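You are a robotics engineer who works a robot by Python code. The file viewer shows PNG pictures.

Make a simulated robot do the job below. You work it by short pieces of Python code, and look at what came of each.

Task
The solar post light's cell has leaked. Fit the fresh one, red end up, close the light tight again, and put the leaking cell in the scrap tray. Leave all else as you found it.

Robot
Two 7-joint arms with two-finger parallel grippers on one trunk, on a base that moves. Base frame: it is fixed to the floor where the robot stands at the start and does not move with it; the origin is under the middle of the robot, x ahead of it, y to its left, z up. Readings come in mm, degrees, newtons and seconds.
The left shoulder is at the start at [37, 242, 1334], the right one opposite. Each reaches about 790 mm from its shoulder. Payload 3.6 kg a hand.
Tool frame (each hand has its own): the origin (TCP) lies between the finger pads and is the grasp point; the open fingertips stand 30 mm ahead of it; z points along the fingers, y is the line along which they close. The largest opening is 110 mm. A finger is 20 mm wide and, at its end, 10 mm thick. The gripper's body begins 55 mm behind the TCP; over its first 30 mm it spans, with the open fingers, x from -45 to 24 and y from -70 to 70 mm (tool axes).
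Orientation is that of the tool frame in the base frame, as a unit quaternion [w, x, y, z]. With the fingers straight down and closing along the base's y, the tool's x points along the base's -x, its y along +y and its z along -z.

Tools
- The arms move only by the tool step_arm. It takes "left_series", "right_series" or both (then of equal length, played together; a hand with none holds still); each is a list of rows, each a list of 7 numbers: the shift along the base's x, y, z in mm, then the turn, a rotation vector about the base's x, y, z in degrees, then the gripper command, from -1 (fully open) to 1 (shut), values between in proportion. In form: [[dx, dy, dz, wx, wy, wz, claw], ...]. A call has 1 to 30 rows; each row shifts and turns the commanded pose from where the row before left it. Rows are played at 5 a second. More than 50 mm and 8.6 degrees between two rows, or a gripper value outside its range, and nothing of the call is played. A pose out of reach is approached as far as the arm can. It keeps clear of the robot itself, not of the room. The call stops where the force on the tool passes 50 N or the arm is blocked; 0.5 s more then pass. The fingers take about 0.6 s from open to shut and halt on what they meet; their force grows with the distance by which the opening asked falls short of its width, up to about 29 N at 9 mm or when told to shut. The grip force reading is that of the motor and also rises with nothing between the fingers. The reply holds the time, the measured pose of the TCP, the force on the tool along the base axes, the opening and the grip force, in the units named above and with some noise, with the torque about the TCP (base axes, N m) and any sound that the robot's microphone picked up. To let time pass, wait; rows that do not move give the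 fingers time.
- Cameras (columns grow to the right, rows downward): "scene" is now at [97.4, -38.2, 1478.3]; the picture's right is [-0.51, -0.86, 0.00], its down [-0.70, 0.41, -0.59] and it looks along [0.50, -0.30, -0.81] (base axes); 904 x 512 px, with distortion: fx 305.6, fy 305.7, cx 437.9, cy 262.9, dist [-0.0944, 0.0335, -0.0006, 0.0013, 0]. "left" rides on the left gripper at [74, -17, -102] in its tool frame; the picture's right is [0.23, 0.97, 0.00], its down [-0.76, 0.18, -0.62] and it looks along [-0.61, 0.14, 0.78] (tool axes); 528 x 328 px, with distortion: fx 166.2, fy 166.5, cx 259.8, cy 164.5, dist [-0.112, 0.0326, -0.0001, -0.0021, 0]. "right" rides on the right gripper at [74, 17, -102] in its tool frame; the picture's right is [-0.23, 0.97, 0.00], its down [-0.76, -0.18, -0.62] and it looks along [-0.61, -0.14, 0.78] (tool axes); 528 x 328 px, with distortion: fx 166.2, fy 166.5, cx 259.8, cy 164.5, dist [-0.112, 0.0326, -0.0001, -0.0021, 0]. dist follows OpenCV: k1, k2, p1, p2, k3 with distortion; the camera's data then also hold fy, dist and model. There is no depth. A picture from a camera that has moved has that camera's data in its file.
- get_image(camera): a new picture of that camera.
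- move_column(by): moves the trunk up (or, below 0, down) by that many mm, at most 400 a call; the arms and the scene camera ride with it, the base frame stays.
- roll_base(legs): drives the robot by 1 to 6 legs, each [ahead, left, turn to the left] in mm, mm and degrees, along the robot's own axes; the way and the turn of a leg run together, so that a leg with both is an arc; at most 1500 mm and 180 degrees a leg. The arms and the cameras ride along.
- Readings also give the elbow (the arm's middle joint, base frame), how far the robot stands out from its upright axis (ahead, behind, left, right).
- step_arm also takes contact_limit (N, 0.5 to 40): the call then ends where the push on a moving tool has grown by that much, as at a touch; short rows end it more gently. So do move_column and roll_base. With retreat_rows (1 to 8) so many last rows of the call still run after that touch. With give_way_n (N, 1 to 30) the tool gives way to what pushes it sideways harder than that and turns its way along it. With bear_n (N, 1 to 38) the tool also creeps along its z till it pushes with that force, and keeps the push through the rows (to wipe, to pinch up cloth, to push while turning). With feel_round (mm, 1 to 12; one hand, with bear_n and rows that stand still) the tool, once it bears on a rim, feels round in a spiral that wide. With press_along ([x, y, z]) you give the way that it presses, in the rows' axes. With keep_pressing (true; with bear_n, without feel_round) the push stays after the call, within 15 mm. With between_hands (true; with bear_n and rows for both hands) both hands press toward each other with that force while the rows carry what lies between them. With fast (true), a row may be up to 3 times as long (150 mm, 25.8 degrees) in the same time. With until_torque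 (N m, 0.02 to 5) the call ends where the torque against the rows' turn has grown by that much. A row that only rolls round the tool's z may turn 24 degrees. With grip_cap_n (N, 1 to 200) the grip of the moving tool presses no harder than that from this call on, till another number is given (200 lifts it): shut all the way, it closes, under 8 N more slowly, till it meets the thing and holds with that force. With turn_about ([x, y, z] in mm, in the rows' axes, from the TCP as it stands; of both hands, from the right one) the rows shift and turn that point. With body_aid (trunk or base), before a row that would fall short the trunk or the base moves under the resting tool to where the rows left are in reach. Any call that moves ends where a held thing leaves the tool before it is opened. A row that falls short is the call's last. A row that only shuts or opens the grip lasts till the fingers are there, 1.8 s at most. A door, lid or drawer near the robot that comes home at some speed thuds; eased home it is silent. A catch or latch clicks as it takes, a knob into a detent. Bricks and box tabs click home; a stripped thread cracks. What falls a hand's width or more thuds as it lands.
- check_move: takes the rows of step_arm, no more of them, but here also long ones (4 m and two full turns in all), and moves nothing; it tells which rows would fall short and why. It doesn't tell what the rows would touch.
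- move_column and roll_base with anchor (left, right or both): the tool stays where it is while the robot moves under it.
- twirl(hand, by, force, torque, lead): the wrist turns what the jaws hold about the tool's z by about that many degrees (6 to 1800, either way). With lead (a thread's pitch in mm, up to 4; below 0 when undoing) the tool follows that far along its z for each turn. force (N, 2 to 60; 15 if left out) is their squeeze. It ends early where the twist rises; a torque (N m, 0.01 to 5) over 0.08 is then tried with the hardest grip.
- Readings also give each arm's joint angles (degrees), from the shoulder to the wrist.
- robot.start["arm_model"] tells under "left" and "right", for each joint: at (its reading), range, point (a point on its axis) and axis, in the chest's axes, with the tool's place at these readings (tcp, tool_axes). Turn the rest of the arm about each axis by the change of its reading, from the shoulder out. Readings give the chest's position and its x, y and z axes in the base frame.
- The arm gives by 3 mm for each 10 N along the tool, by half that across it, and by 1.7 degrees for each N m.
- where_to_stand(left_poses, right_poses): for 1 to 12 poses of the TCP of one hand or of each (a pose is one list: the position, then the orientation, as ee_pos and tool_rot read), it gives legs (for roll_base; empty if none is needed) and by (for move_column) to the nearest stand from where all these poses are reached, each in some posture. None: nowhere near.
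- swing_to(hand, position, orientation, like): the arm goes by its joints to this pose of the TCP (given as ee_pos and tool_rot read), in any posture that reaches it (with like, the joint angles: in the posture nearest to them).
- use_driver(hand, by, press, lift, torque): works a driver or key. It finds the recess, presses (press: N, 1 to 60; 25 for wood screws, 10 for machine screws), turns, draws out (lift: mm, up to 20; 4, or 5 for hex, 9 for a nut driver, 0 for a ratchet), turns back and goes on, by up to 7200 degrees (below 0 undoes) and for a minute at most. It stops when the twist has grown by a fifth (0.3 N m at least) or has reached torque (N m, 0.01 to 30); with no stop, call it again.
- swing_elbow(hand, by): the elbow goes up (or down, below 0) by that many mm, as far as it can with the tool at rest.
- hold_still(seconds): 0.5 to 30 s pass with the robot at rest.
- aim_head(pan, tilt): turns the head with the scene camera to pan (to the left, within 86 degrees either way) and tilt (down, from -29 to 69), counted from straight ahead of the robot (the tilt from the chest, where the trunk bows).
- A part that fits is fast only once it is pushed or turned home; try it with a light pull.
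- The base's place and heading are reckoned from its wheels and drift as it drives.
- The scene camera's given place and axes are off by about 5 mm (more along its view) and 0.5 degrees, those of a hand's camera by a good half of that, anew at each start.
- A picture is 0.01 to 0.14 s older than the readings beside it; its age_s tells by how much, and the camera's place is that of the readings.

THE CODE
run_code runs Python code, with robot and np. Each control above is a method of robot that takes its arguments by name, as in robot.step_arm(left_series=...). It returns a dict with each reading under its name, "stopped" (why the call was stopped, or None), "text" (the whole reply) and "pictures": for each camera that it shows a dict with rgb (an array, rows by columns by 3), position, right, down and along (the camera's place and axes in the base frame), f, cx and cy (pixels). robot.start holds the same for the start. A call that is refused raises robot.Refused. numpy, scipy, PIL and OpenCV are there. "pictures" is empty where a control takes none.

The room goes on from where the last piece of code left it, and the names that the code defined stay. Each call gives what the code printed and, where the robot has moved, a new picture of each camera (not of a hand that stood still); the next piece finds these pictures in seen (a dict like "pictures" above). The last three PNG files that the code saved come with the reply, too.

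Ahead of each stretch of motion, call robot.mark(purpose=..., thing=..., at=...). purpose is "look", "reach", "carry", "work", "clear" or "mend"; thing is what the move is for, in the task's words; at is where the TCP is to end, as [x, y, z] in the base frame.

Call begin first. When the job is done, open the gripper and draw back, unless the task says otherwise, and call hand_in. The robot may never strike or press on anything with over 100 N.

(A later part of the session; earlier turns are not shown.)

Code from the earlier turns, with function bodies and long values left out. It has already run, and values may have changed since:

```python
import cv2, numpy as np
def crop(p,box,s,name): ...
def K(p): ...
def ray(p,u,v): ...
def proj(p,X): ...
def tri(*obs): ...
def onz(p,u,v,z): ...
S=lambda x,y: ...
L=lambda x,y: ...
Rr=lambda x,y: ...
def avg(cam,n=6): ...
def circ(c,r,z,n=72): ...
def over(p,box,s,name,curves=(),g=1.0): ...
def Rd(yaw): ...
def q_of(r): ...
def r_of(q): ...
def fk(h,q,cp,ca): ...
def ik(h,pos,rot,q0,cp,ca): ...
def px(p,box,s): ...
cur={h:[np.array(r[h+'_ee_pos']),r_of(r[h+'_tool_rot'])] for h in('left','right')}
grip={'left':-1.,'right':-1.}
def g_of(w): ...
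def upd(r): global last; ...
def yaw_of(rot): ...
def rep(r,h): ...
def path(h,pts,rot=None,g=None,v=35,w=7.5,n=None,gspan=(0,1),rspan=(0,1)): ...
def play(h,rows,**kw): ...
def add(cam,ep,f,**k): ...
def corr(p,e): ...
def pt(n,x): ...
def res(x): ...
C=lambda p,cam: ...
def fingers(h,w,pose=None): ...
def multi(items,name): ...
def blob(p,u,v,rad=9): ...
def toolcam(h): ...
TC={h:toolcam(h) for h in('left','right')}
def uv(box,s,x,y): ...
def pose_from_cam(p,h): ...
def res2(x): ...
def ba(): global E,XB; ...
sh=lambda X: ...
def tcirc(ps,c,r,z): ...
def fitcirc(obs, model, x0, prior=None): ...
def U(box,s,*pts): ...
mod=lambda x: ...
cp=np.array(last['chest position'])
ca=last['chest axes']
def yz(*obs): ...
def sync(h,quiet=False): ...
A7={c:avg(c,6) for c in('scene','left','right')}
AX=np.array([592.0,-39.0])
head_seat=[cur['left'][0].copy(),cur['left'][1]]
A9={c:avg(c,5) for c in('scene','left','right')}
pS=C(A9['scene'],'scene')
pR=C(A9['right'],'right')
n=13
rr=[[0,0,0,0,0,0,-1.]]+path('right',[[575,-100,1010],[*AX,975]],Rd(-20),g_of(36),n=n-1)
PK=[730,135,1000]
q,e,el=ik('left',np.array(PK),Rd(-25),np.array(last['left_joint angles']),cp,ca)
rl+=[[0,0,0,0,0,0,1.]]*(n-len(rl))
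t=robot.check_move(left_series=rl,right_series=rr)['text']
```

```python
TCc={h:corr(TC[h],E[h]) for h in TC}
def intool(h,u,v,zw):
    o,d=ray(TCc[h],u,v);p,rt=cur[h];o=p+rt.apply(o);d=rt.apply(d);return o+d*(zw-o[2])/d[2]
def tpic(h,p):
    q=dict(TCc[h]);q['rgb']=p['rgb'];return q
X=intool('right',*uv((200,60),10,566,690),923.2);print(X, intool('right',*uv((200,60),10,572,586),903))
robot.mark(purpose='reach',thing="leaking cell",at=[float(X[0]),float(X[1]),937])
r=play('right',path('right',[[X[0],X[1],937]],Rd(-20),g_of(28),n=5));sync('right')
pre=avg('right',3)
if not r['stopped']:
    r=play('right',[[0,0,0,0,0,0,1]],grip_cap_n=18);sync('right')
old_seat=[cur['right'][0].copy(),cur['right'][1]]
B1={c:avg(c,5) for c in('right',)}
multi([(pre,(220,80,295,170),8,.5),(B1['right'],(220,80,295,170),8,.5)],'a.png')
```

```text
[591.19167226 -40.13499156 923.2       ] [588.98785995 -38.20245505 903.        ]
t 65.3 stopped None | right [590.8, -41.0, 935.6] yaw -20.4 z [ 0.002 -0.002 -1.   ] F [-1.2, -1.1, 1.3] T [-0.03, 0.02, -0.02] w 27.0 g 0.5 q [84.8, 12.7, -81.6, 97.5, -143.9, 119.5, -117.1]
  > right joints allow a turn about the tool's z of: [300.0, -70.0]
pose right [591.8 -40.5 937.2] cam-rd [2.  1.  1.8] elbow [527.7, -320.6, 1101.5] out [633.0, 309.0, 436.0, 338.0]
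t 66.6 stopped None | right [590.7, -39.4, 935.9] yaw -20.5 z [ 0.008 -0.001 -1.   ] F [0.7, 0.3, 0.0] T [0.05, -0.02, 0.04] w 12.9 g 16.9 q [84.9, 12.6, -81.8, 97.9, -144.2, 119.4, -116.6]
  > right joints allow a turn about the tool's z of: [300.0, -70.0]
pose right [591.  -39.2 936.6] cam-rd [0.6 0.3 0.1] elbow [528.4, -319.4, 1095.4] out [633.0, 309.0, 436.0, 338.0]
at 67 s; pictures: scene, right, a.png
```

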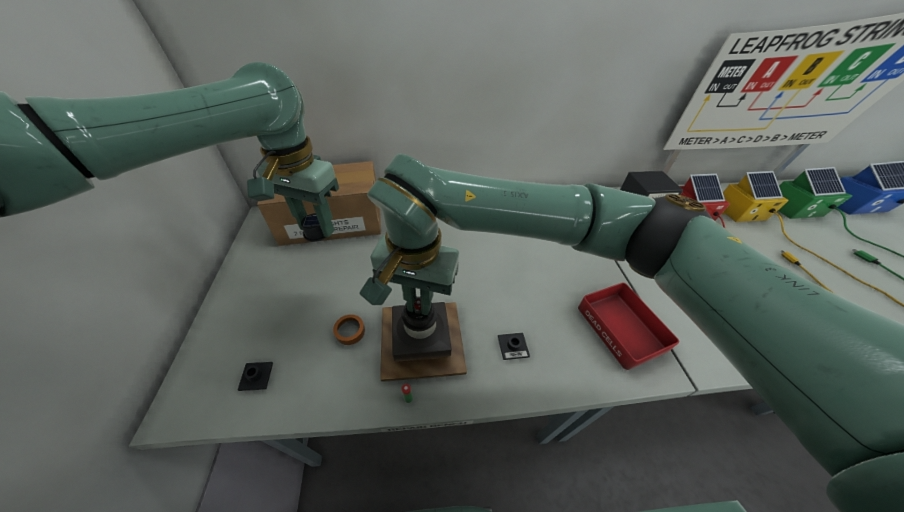

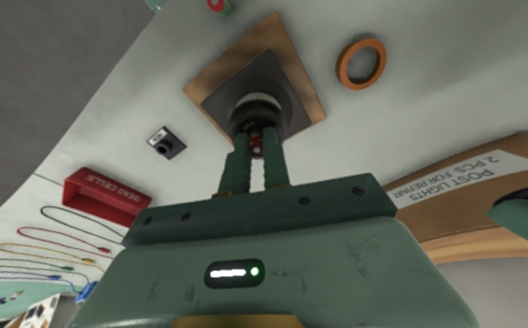

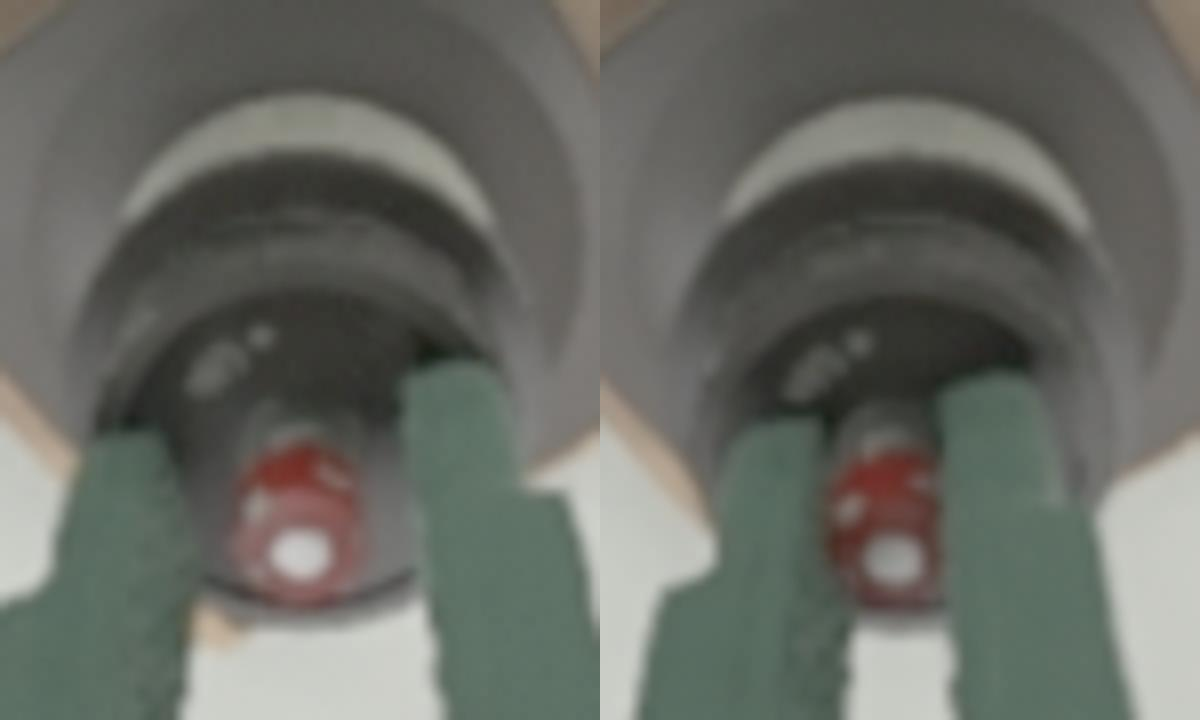

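```python
robot.mark(purpose='carry',thing="leaking cell",at=[575,-425,870])
r=play('right',path('right',[cur['right'][0]+[0,0,50]],n=9),contact_limit=14);sync('right')
B2={c:avg(c,5) for c in('right','scene','left')}
multi([(B2['right'],(220,80,295,170),8,.5),(B2['scene'],(390,260,450,350),8,.5)],'a.png')
multi([(A7['scene'],(570,275,690,380),5,.7),(A7['right'],(135,70,235,165),6,.7)],'b.png')
```

```text
t 69.4 stopped None | right [591.2, -40.5, 985.4] yaw -20.5 z [ 0.008 -0.001 -1.   ] F [0.3, 1.1, 0.3] T [-0.01, -0.01, 0.01] w 12.9 g 16.8 q [91.2, 12.5, -80.1, 98.4, -139.7, 123.2, -117.6]
  > right joints allow a turn about the tool's z of: [300.0, -60.0]
pose right [591.3 -40.2 987.2] cam-rd [0.3 0.7 2.2] elbow [533.0, -322.2, 1131.5] out [633.0, 309.0, 436.0, 338.0]
at 69 s; pictures: scene, right, a.png, b.png
```

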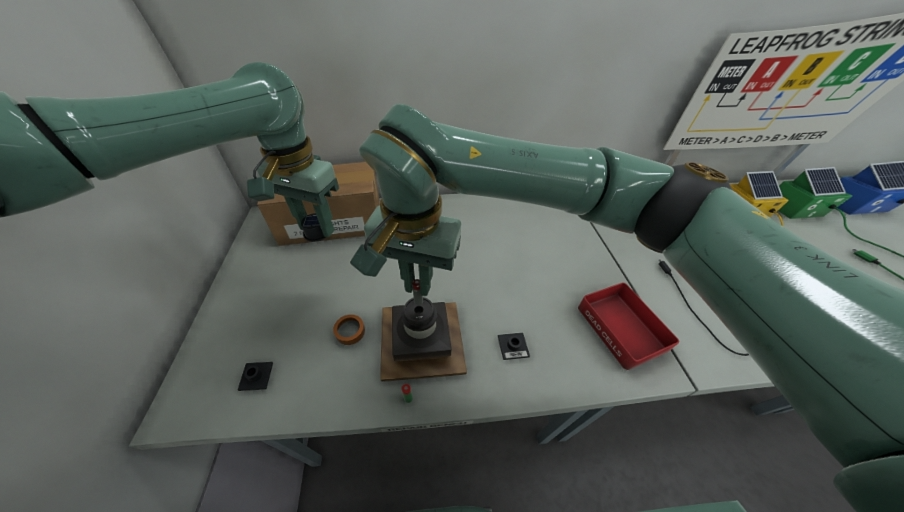

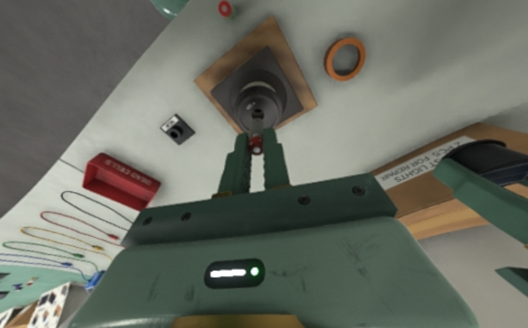

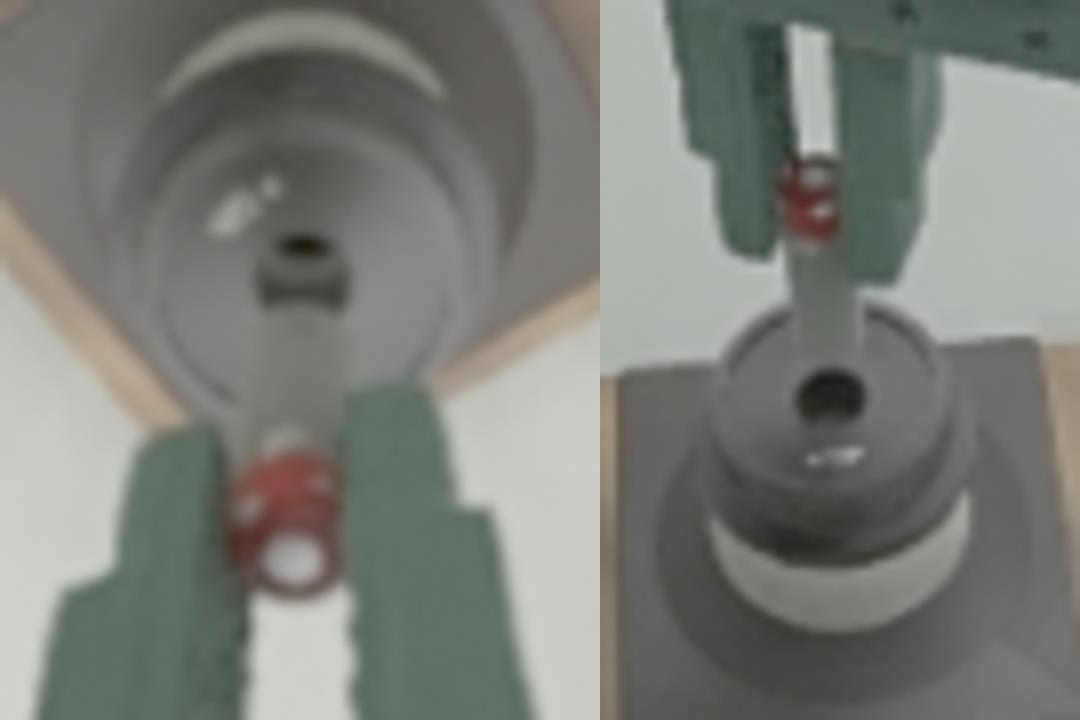

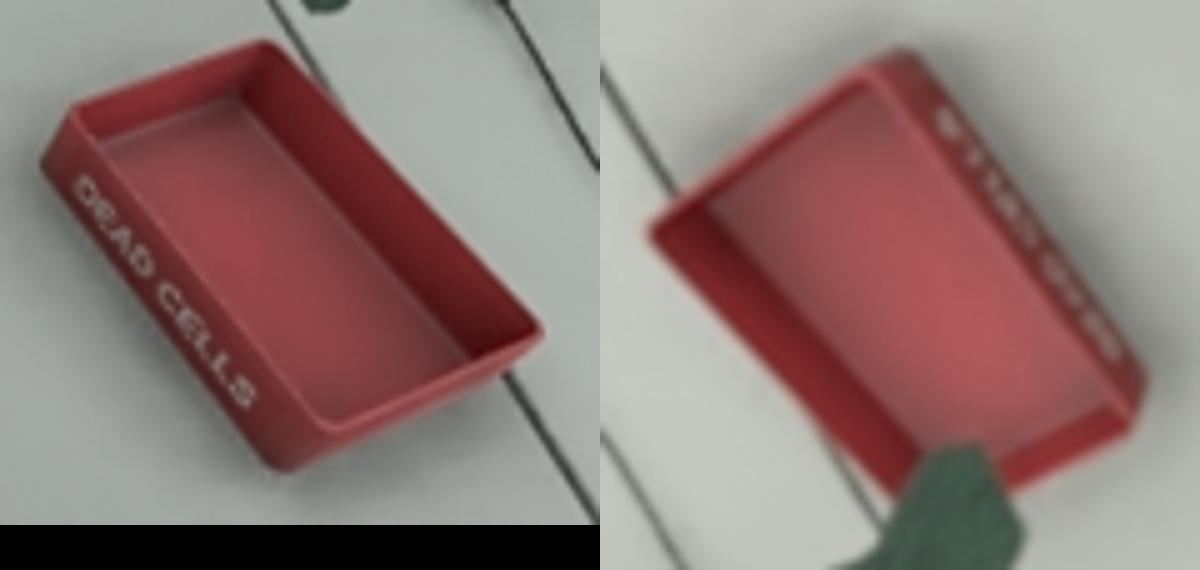

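```python
pS=C(A7['scene'],'scene');pR=C(A7['right'],'right')
cn=[tri((pS,*uv((570,275),5,*a)),(pR,*uv((135,70),6,*b))) for a,b in[((325,436),(268,64)),((548,332),(45,235)),((72,104),(534,425))]]
print(cn);TRAY=(cn[1][0]+cn[2][0])/2;print(TRAY)
print('well',tri((C(B2['scene'],'scene'),*uv((390,260),8,231,398)),(C(B2['right'],'right'),*uv((220,80),8,303,279))),intool('right',*uv((220,80),8,303,279),900))
rows=path('right',[[588,-150,990],[TRAY[0]+2,TRAY[1]+50,955],[*TRAY[:2],915],[*TRAY[:2],878]],Rd(-40),v=42)
print(len(rows),robot.check_move(right_series=rows+[[0,0,-15,0,0,0,1]])['text'])
print(np.round(cur['right'][0]+np.cumsum(np.array(rows)[:,:3],0)))
```

```text
[(array([ 491.6, -400. ,  841.5]), [0.1, 0.1]), (array([ 518. , -498. ,  846.6]), [0.8, 0.8]), (array([ 627.5, -361.7,  850. ]), [2.5, 2.5])]
[ 572.75 -429.85  848.3 ]
well (array([590.3, -38.9, 904.4]), [0.3, 0.3]) [591.22669562 -39.84525586 900.        ]
16 every row is in reach
[[ 591.  -45.  988.]
 [ 591.  -59.  988.]
 [ 590.  -81.  989.]
 [ 589. -110.  990.]
 [ 588. -143.  990.]
 [ 587. -181.  989.]
 [ 584. -222.  986.]
 [ 582. -265.  981.]
 [ 579. -306.  974.]
 [ 577. -345.  965.]
 [ 575. -378.  956.]
 [ 573. -411.  939.]
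 [ 573. -429.  918.]
 [ 573. -430.  899.]
 [ 573. -430.  884.]
 [ 573. -430.  878.]]
at 69 s; pictures: scene
```

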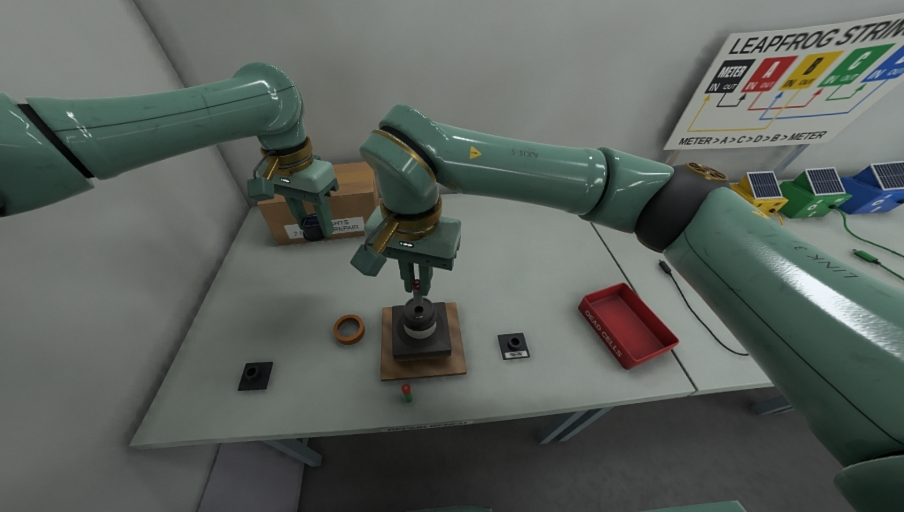

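```python
robot.mark(purpose='carry',thing="leaking cell",at=[573,-430,866])
r=play('right',rows);sync('right')
if not r['stopped']:
    r=play('right',[[0,0,-2.5,0,0,0,1]]*2+[[0,0,-1.2,0,0,0,1]]*11,contact_limit=2.5);sync('right')
B3={c:avg(c,5) for c in('right','scene','left')}
multi([(B3['right'],(220,80,295,170),8,.5),(B3['scene'],(395,285,445,345),12,.5)],'a.png')
```

```text
t 73.0 stopped None | right [571.9, -429.4, 876.7] yaw -39.6 z [-0.008  0.003 -1.   ] F [0.6, 0.3, 0.4] T [-0.01, -0.02, -0.03] w 12.9 g 17.3 q [72.6, 74.2, -78.7, 110.1, -129.9, 95.0, -132.7]
  > right joints allow a turn about the tool's z of: [330.0, -40.0]
pose right [ 572.8 -429.3  878. ] cam-rd [1.8 0.2 1.1] elbow [331.5, -576.6, 1127.4] out [633.0, 309.0, 436.0, 601.0]
t 75.7 stopped stopped in row 11 (right hand): the force on the tool changed by as much as was asked; the commanded pose now lies on the row's line, as far along as the tool got | right [573.2, -428.8, 865.0] yaw -39.6 z [-0.008  0.001 -1.   ] F [0.2, 0.3, 0.4] T [0.02, -0.01, 0.01] w 12.9 g 17.0 q [71.1, 73.6, -79.0, 109.2, -130.2, 93.0, -131.9]
  > right joints allow a turn about the tool's z of: [330.0, -40.0]
  > stopped in row 11 (right hand): the force on the tool changed by as much as was asked; the commanded pose now lies on the row's line, as far along as the tool got
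pose right [ 573.6 -429.1  866. ] cam-rd [ 0.8 -0.6  0.6] elbow [331.2, -574.3, 1121.6] out [633.0, 309.0, 436.0, 600.0]
at 76 s; pictures: scene, right, a.png
```

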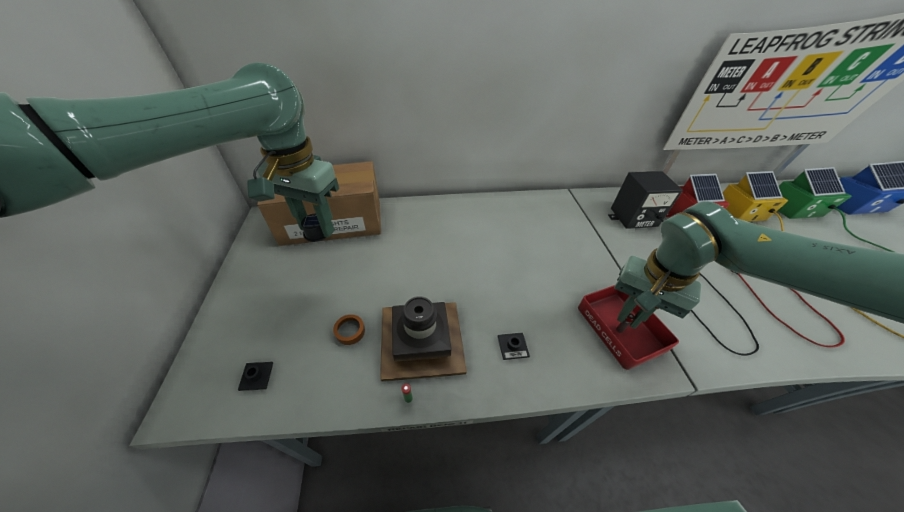

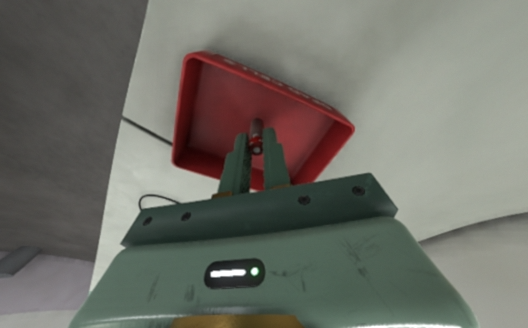

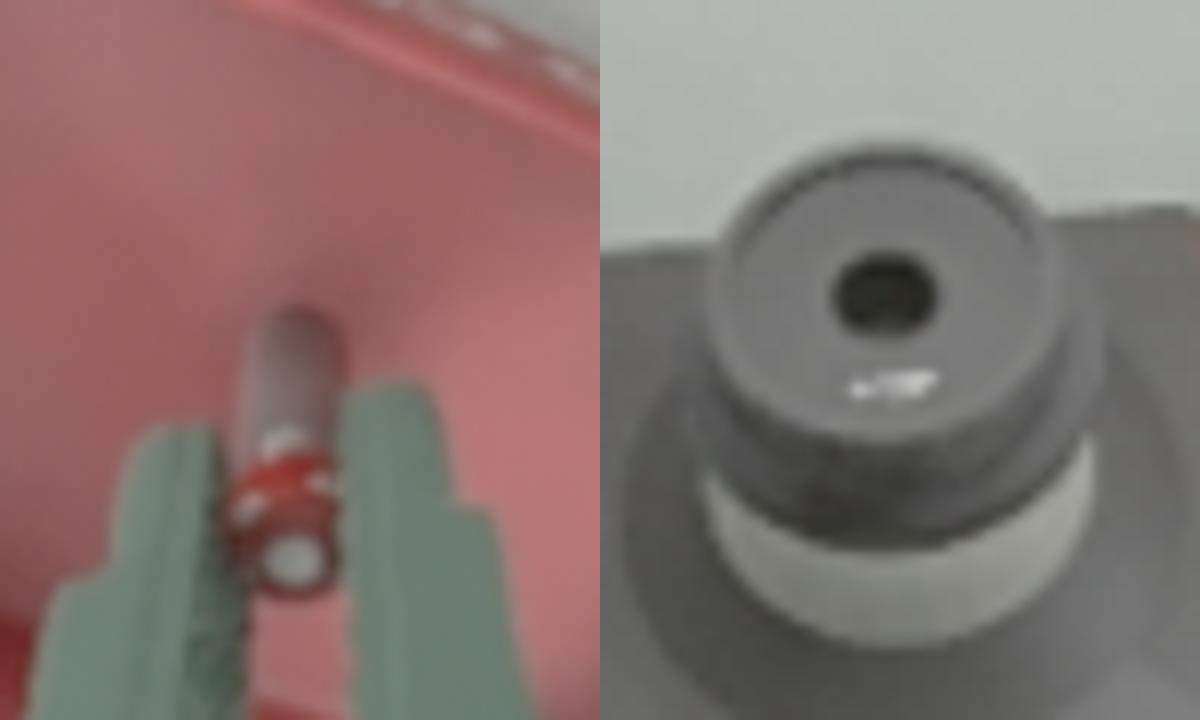

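```python
robot.mark(purpose='clear',thing="leaking cell",at=[573,-429,905])
r=play('right',[[0,0,0,0,0,0,g_of(36)]]);sync('right')
p0=cur['right'][0];FC=np.array([484.,-11.5])
rows=path('right',[[p0[0],p0[1],900],[562,-395,925],[500,-150,925],[*FC,897]],Rd(-20),v=44,rspan=(.15,1))
t=robot.check_move(right_series=rows+[[0,0,-36,0,0,0,1]])['text'];print(len(rows),t)
print(np.round(cur['right'][0]+np.cumsum(np.array(rows)[:,:3],0)))
if 'every' in t:
    robot.mark(purpose='reach',thing="fresh cell",at=[484,-11.5,863])
    r=play('right',rows);sync('right')
    B4={c:avg(c,5) for c in('right','scene')}
    multi([(B4['right'],(220,80,295,170),8,.5),(B4['scene'],(375,330,445,420),8,.5)],'a.png')
```

```text
t 76.4 stopped None | right [572.9, -429.0, 864.8] yaw -39.6 z [-0.008  0.001 -1.   ] F [-0.6, 0.3, -0.4] T [0.0, 0.01, -0.01] w 36.0 g 0.1 q [71.0, 73.7, -79.0, 109.3, -130.2, 93.0, -131.8]
  > right joints allow a turn about the tool's z of: [330.0, -40.0]
pose right [ 573.3 -429.3  865.8] cam-rd [ 0.8 -0.5  0.6] elbow [331.2, -574.3, 1121.6] out [633.0, 309.0, 436.0, 600.0]
17 every row is in reach
[[ 573. -429.  871.]
 [ 573. -429.  886.]
 [ 573. -429.  904.]
 [ 566. -406.  922.]
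 [ 557. -377.  925.]
 [ 547. -344.  925.]
 [ 536. -306.  925.]
 [ 525. -265.  925.]
 [ 514. -223.  925.]
 [ 506. -182.  925.]
 [ 499. -143.  925.]
 [ 494. -108.  921.]
 [ 490.  -76.  915.]
 [ 487.  -50.  908.]
 [ 485.  -29.  902.]
 [ 484.  -16.  898.]
 [ 484.  -12.  897.]]
t 80.1 stopped None | right [483.0, -11.0, 896.4] yaw -20.5 z [ 0.006 -0.001 -1.   ] F [0.1, -0.1, -0.1] T [0.03, 0.02, -0.02] w 36.0 g 0.0 q [83.0, 8.3, -92.1, 112.7, -143.6, 112.5, -91.9]
  > right joints allow a turn about the tool's z of: [280.0, -100.0]
pose right [483.6 -11.6 897.7] cam-rd [ 1.2 -1.2  1.1] elbow [526.3, -295.9, 1084.2] out [633.0, 309.0, 436.0, 316.0]
at 80 s; pictures: scene, right, a.png
```

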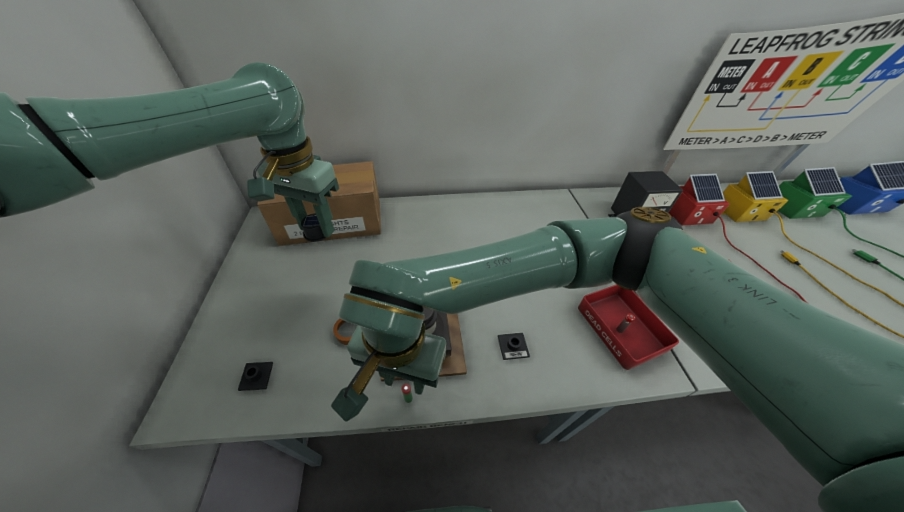

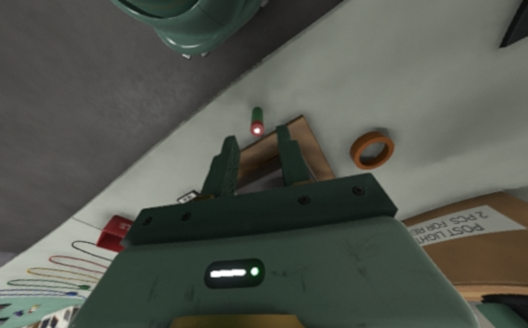

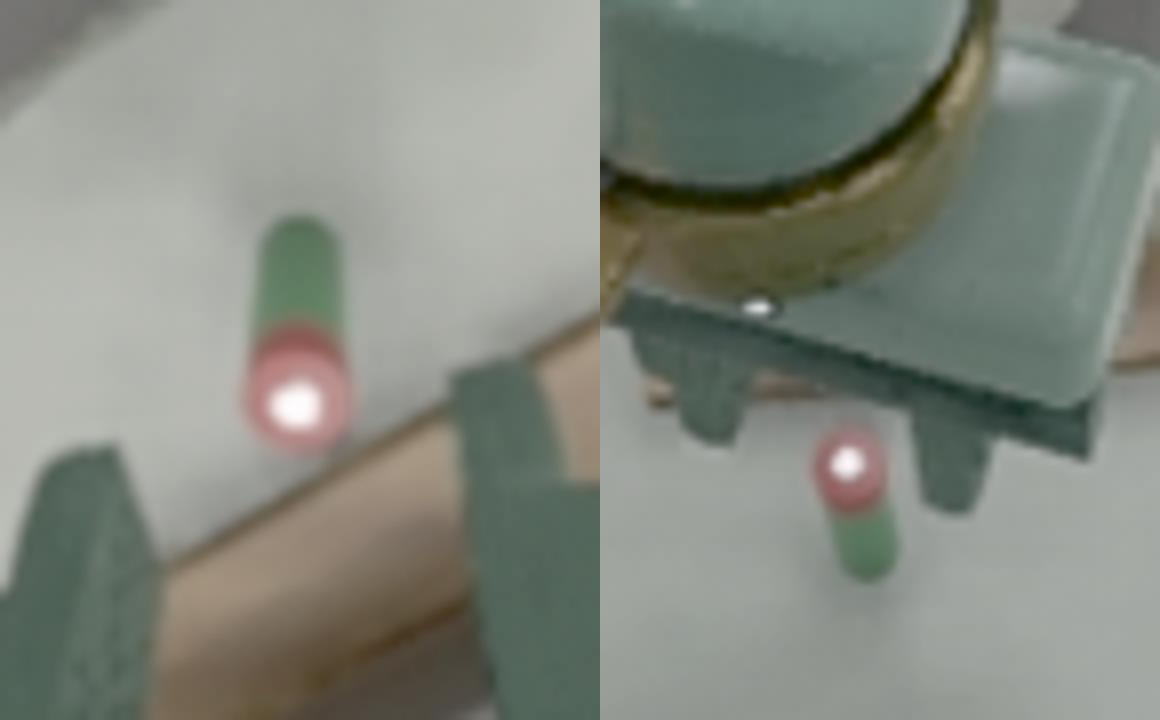

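```python
def tool_at(h,u,v,zt):
    o,d=ray(TCc[h],u,v);return o+d*(zt-o[2])/d[2]
ref=tool_at('right',*uv((220,80),8,294,557),13.5);print('old cell in tool',ref)
X=intool('right',*uv((220,80),8,297,406),849.5);print(X)
tg=X-Rd(-20).apply([0,ref[1],0]);tg[2]=863;print(tg)
r=play('right',path('right',[tg],Rd(-20),g_of(26),n=5));sync('right')
pre=avg('right',3)
multi([(pre,(220,80,295,170),8,.5),(B3['right'],(220,80,295,170),8,.5)],'a.png')
```

```text
old cell in tool [ 0.10322195 -0.42854902 13.5       ]
[483.73848524 -12.20231011 849.5       ]
[483.88505764 -11.79960577 863.        ]
t 81.7 stopped None | right [484.2, -11.7, 861.7] yaw -19.5 z [-0.004  0.001 -1.   ] F [0.4, -0.2, -0.1] T [0.02, 0.0, 0.0] w 24.9 g 0.0 q [79.7, 8.5, -95.2, 110.0, -145.2, 108.2, -92.6]
  > right joints allow a turn about the tool's z of: [280.0, -100.0]
pose right [484.6 -11.3 862.6] cam-rd [0.7 0.7 0.3] elbow [520.3, -295.3, 1069.7] out [633.0, 309.0, 436.0, 318.0]
at 82 s; pictures: scene, right, a.png
```

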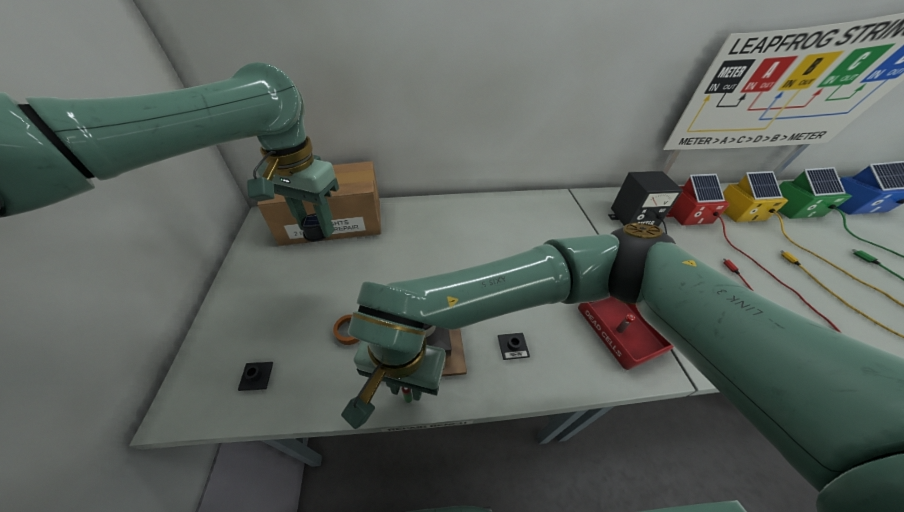

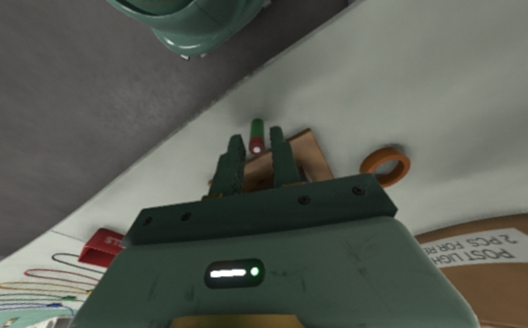

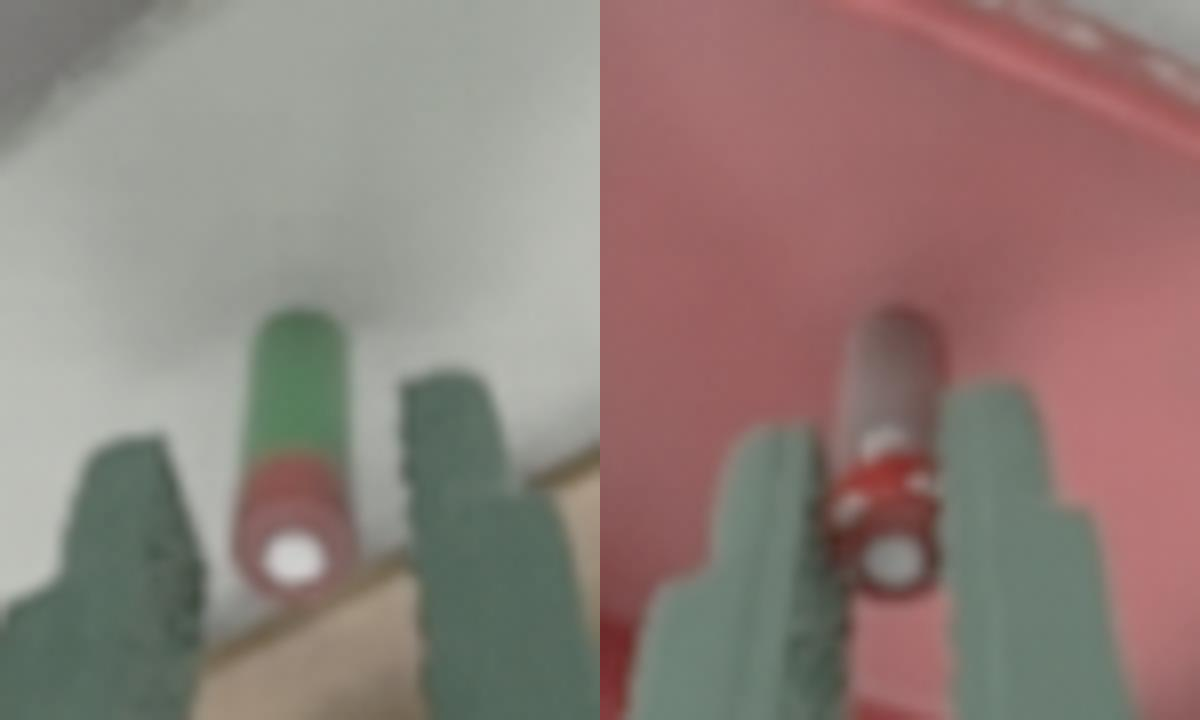

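```python
r=play('right',[[0,0,0,0,0,0,1]],grip_cap_n=18);sync('right')
p0=cur['right'][0];WELL=np.array([591.2,-39.8])
if 11<r['right_width']<15:
    robot.mark(purpose='carry',thing="fresh cell",at=[591.2,-39.8,937])
    rows=path('right',[[p0[0],p0[1],900],[503,-16,962],[550,-29,988],[*WELL,975]],Rd(-20.3),n=12)
    print(np.round(cur['right'][0]+np.cumsum(np.array(rows)[:,:3],0)))
    r=play('right',rows);sync('right')
    B5={c:avg(c,6) for c in('right','scene')}
    pb=cur['right'][0]+cur['right'][1].apply([.1,-.4,63.5]);print(pb)
    T=lambda X:cur['right'][1].inv().apply(X-cur['right'][0])
    multi([(tpic('right',B5['right']),(225,90,290,165),10,.5,[T(circ(pb,7,pb[2])),T(circ(pb,8,900)),T(circ(pb,24,903.5))]),(C(B5['scene'],'scene'),(395,275,445,340),11,.5,[circ(pb,7,pb[2]),circ(pb,8,900)])],'a.png')
    multi([(B5['right'],(225,90,290,165),10,.5),(B5['scene'],(395,275,445,340),11,.5)],'b.png')
```

```text
t 82.5 stopped None | right [484.1, -11.5, 861.5] yaw -19.8 z [-0.004  0.001 -1.   ] F [1.1, 0.0, -0.3] T [0.0, -0.03, -0.01] w 13.1 g 16.3 q [79.7, 8.5, -95.1, 109.9, -145.2, 108.3, -92.2]
  > right joints allow a turn about the tool's z of: [280.0, -100.0]
pose right [484.3 -11.1 862.8] cam-rd [0.4 0.8 1.2] elbow [521.0, -295.9, 1066.3] out [633.0, 309.0, 436.0, 317.0]
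[[484. -11. 867.]
 [484. -11. 878.]
 [484. -11. 894.]
 [486. -11. 916.]
 [492. -13. 940.]
 [502. -16. 961.]
 [520. -21. 977.]
 [543. -27. 987.]
 [562. -32. 987.]
 [577. -36. 983.]
 [587. -39. 977.]
 [591. -40. 975.]]
t 85.4 stopped None | right [590.6, -40.1, 972.3] yaw -20.1 z [ 0.     0.002 -1.   ] F [0.6, -0.4, -0.7] T [0.04, 0.03, -0.02] w 13.0 g 15.9 q [94.6, 13.3, -86.3, 98.7, -131.7, 114.1, -112.2]
  > right joints allow a turn about the tool's z of: [300.0, -70.0]
pose right [590.1 -40.3 973.7] cam-rd [-1.  -0.5  1.4] elbow [535.7, -324.5, 1148.7] out [633.0, 309.0, 436.0, 338.0]
[589.8780898  -40.54191226 910.1809768 ]
at 85 s; pictures: scene, right, a.png, b.png
```

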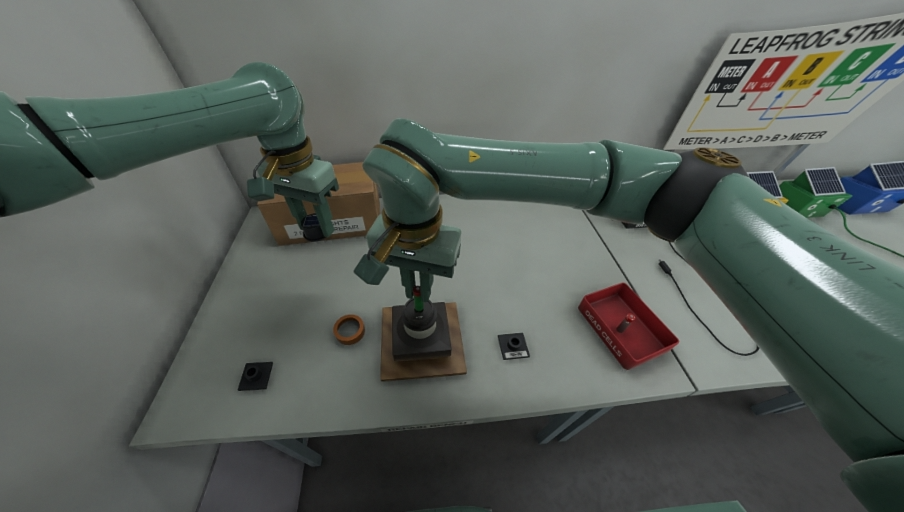

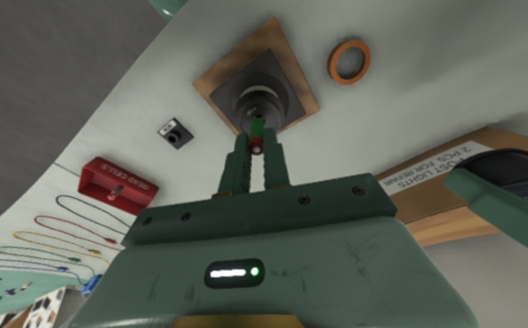

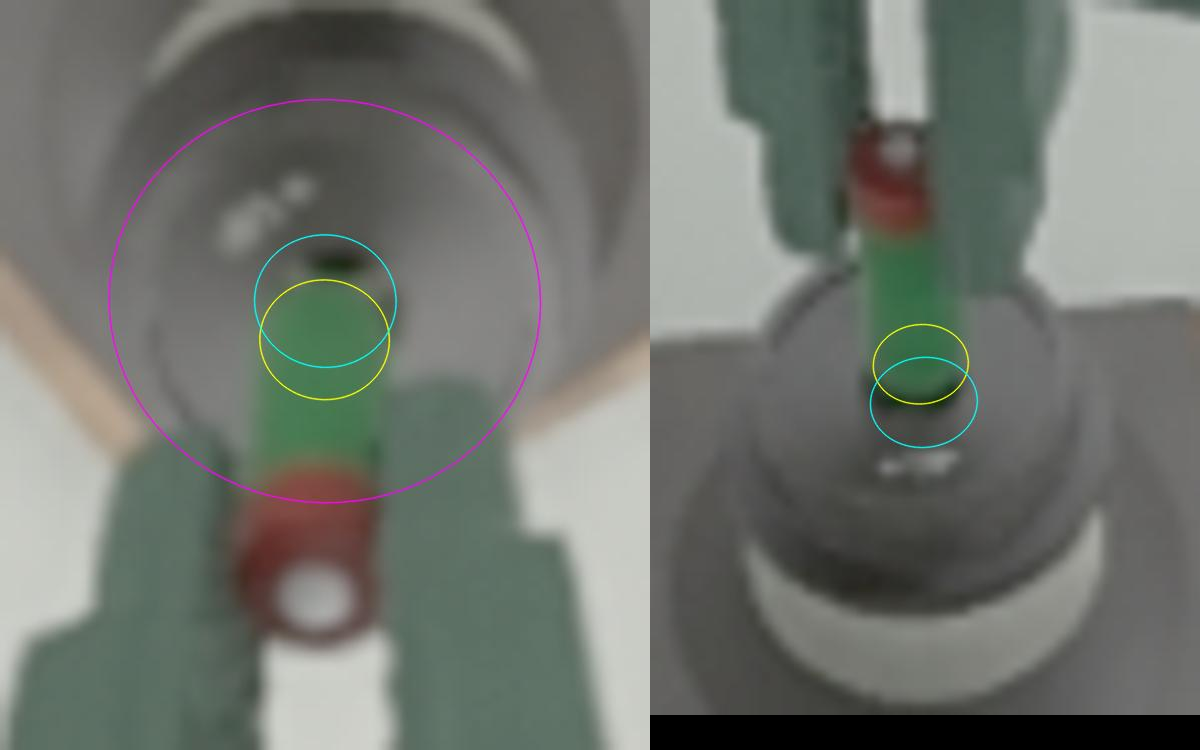

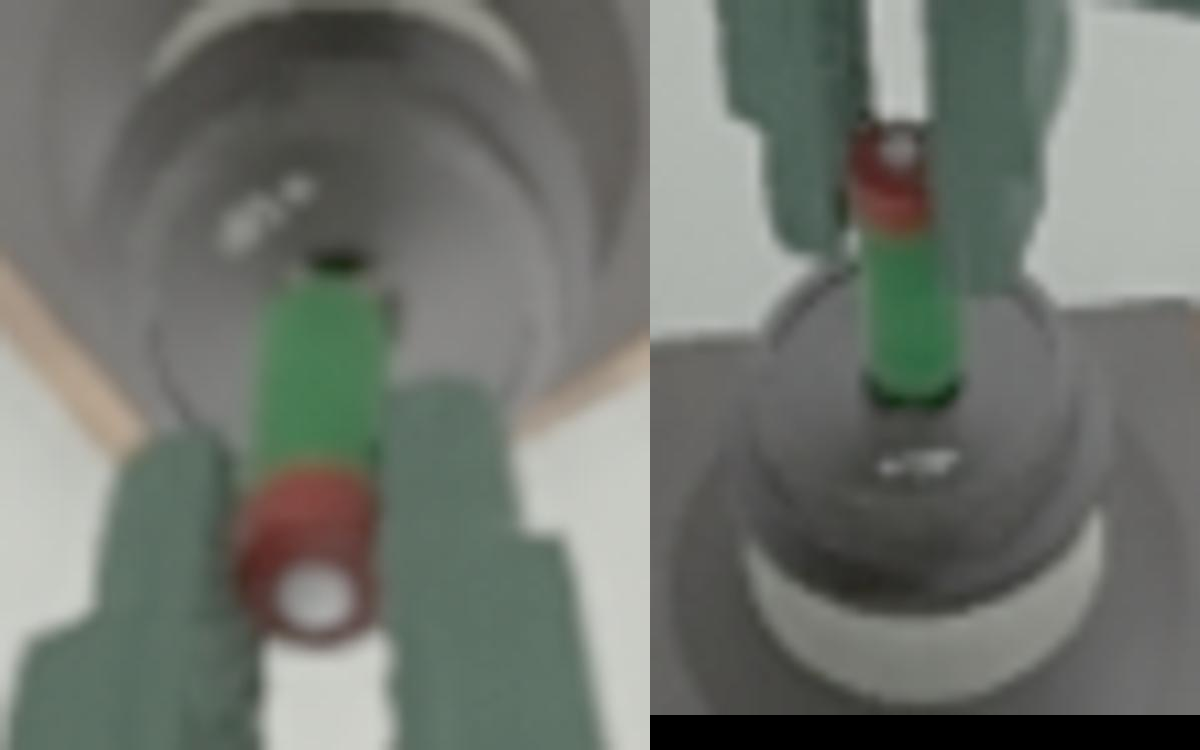

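```python
def at_pose(h,ps,u,v,zw):
    o,d=ray(TCc[h],u,v);o=ps[0]+ps[1].apply(o);d=ps[1].apply(d);return o+d*(zw-o[2])/d[2]
psB2=[np.array([591.2,-40,986.9]),old_seat[1]]
for zd in(900,902):
    w=at_pose('right',psB2,*uv((220,80),8,303,279),zd);pl2=at_pose('right',psB2,*uv((220,80),8,271,187),zd)
    pl1=at_pose('right',old_seat,*uv((220,80),8,258,345),zd);c1=old_seat[0]+old_seat[1].apply([.1,-.4,35])
    pl5=intool('right',*uv((225,90),10,297,187),zd)
    print(zd,'well-plus',(w-pl2).round(1),(c1-pl1).round(1),'well now',(pl5+w-pl2).round(1),(pl5+c1-pl1).round(1),'cell bottom',pb.round(1))
print(tool_at('right',*uv((225,90),10,316,597),13.5),tool_at('right',*uv((225,90),10,323,337),63.5))
pS=C(B3['scene'],'scene');print('scene well',onz(pS,*uv((395,285),12,286,296),901),'scene cell',onz(C(B5['scene'],'scene'),*uv((395,275),11,248,150),960.2),onz(C(B5['scene'],'scene'),*uv((395,275),11,262,381),901))
```

```text
900 well-plus [14.  -4.1  0. ] [13.5 -4.   1.6] well now [591.1 -39.6 900. ] [590.6 -39.5 901.6] cell bottom [589.9 -40.5 910.2]
902 well-plus [13.9 -4.   0. ] [14.2 -4.6 -0.4] well now [590.4 -39.1 902. ] [590.8 -39.7 901.6] cell bottom [589.9 -40.5 910.2]
[ 0.07434079 -0.57663202 13.5       ] [ 0.54043207 -0.4173966  63.5       ]
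scene well [592.8 -39.1 901. ] scene cell [591.2 -39.8 960.2] [593. -39. 901.]
at 85 s; pictures: none, as the robot has not moved
```

```python
rows=[[.8,.6,-1.5,0,0,0,1],[.4,.3,-2,0,0,0,1]]+[[0,0,-2,0,0,0,1]]*5+[[0,0,-4,0,0,0,1]]*5+[[0,0,-1.2,0,0,0,1]]*5
r=play('right',rows,contact_limit=4);sync('right')
B6={c:avg(c,4) for c in('right','scene')}
multi([(B6['right'],(220,80,295,170),8,.5),(B1['right'],(220,80,295,170),8,.5)],'a.png')
```

```text
t 89.4 stopped stopped in row 17 (right hand): the force on the tool changed by as much as was asked; the commanded pose now lies on the row's line, as far along as the tool got | right [591.4, -40.1, 936.5] yaw -20.4 z [ 0.004 -0.001 -1.   ] F [-0.3, 0.6, 0.4] T [-0.02, 0.01, -0.01] w 13.0 g 16.0 q [90.9, 13.1, -88.7, 97.4, -133.6, 110.0, -110.9]
  > right joints allow a turn about the tool's z of: [300.0, -70.0]
  > stopped in row 17 (right hand): the force on the tool changed by as much as was asked; the commanded pose now lies on the row's line, as far along as the tool got
pose right [591.5 -39.8 937.3] cam-rd [0.1 0.5 0.1] elbow [535.2, -322.7, 1131.0] out [633.0, 309.0, 436.0, 336.0]
at 89 s; pictures: scene, right, a.png
```

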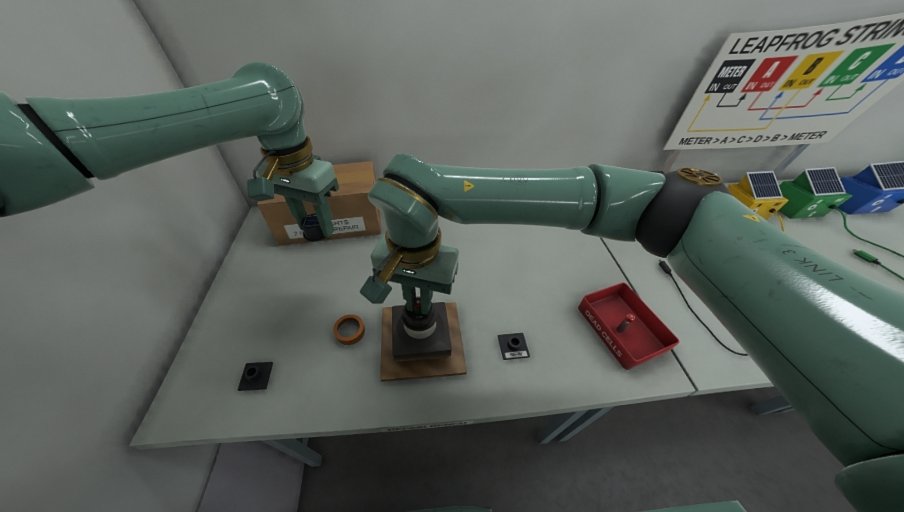

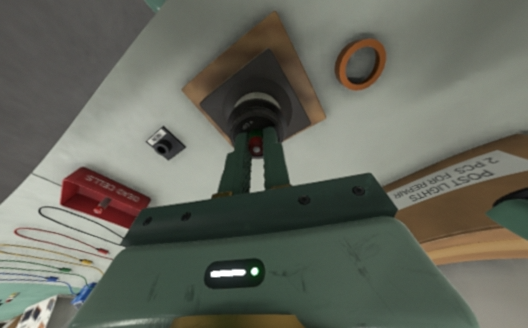

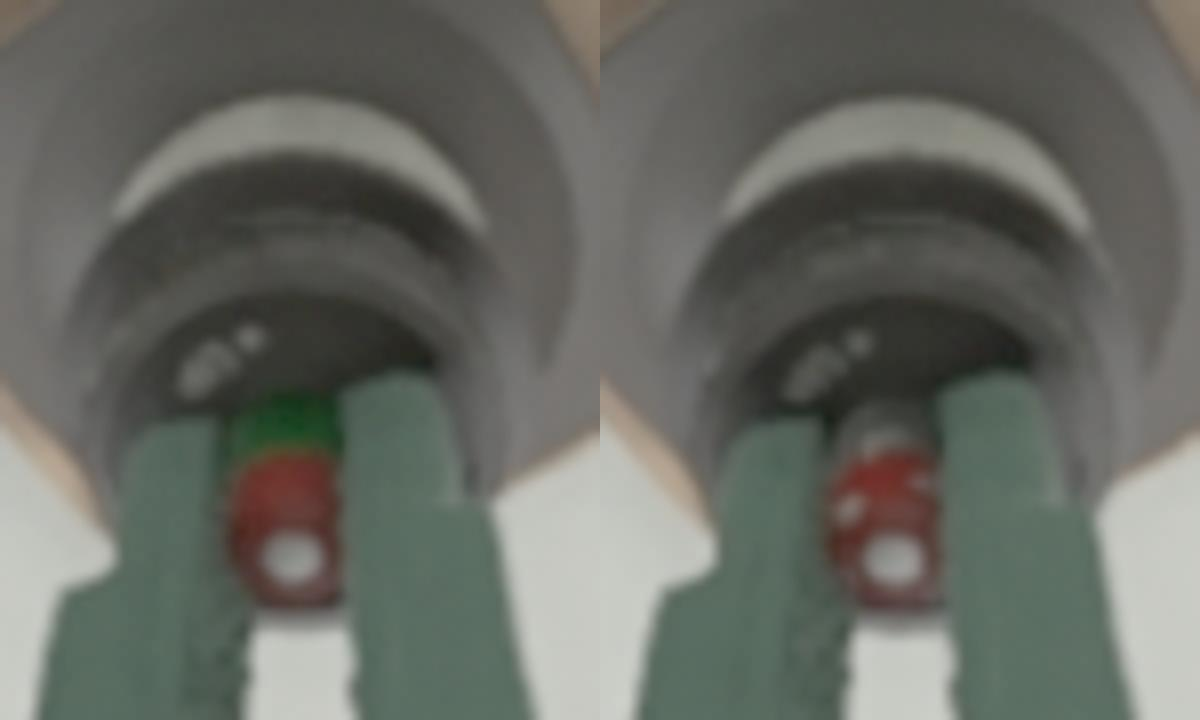

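```python
robot.mark(purpose='clear',thing="fresh cell",at=[560,-265,1010])
r=play('right',[[0,0,0,0,0,0,g_of(32)]],grip_cap_n=200);sync('right');sync('left')
p0=cur['right'][0]
rr=path('right',[[p0[0],p0[1],972],[587,-85,1000],[560,-265,1010]],Rd(-10),n=12,rspan=(.25,1))
rl=path('left',[[615,-10,992],[head_seat[0][0],head_seat[0][1]-.3,975]],head_seat[1],n=11)
k=6
rl=[[0,0,0,0,0,0,1.]]*k+rl;rr+=[[0,0,0,0,0,0,rr[-1][6]]]*(len(rl)-len(rr))
t=robot.check_move(left_series=rl,right_series=rr)['text'];print(t)
if 'every' in t:
    robot.mark(purpose='carry',thing="solar post light's solar head",at=[592,-39,941])
    r=robot.step_arm(left_series=rl,right_series=rr);rep(r,'left');rep(r,'right');sync('left');sync('right')
    B7={c:avg(c,5) for c in('scene','right','left')}
    multi([(B7['left'],(215,65,310,180),6,.5),(A9['left'],(215,65,310,180),6,.5)],'a.png')
    hb=cur['left'][0]+cur['left'][1].apply([0,0,37])
    over(C(B7['scene'],'scene'),(380,265,460,355),10,'b.png',[circ(hb,23.5,hb[2]),circ(hb,24,903.5)],g=.5)
    u=proj(B7['right'],[592,-39,915])[0].astype(int)
    over(C(B7['right'],'right'),(u[0]-65,u[1]-50,u[0]+65,u[1]+50),8,'c.png',g=.5)
```

```text
t 90.1 stopped None | right [591.5, -39.7, 936.2] yaw -20.4 z [ 0.002 -0.    -1.   ] F [-1.1, -0.1, 1.9] T [-0.01, 0.04, -0.01] w 32.2 g 0.0 q [91.0, 13.0, -88.7, 97.5, -133.6, 110.1, -110.9]
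  > right joints allow a turn about the tool's z of: [300.0, -70.0]
pose right [591.3 -40.  937.3] cam-rd [-0.4 -0.6  0.8] elbow [535.2, -322.7, 1131.0] out [633.0, 309.0, 436.0, 336.0]
pose left [729.9 134.5 997.3] cam-rd [0.4 0.8 2.7] elbow [511.8, 327.2, 1205.3] out [633.0, 309.0, 436.0, 336.0]
every row is in reach
t 93.9 stopped None | left [590.2, -40.8, 973.4] yaw -25.2 z [ 0.006  0.001 -1.   ] F [-0.6, -0.8, -0.5] T [0.01, 0.0, 0.02] w 40.9 g 28.9 q [109.9, 11.7, -103.6, 98.2, 126.0, -92.3, 86.7]
  > left joints allow a turn about the tool's z of: [290.0, -130.0]
  > right joints allow a turn about the tool's z of: [340.0, -40.0]
t 93.9 stopped None | right [560.8, -265.0, 1009.6] yaw -9.9 z [ 0.002  0.004 -1.   ] F [0.9, -1.2, 0.1] T [0.01, 0.0, 0.0] w 32.2 g 0.0 q [102.3, 55.5, -88.2, 123.7, -123.1, 112.9, -138.7]
  > left joints allow a turn about the tool's z of: [290.0, -130.0]
  > right joints allow a turn about the tool's z of: [340.0, -40.0]
pose left [591.7 -39.5 975.6] cam-rd [2.5 1.6 3. ] elbow [530.0, 235.2, 1224.7] out [497.0, 309.0, 335.0, 545.0]
pose right [ 560.6 -265.  1010.8] cam-rd [-0.4  0.1  1. ] elbow [427.1, -518.6, 1186.2] out [497.0, 309.0, 335.0, 545.0]
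at 94 s; pictures: scene, right, left, a.png, b.png, c.png
```

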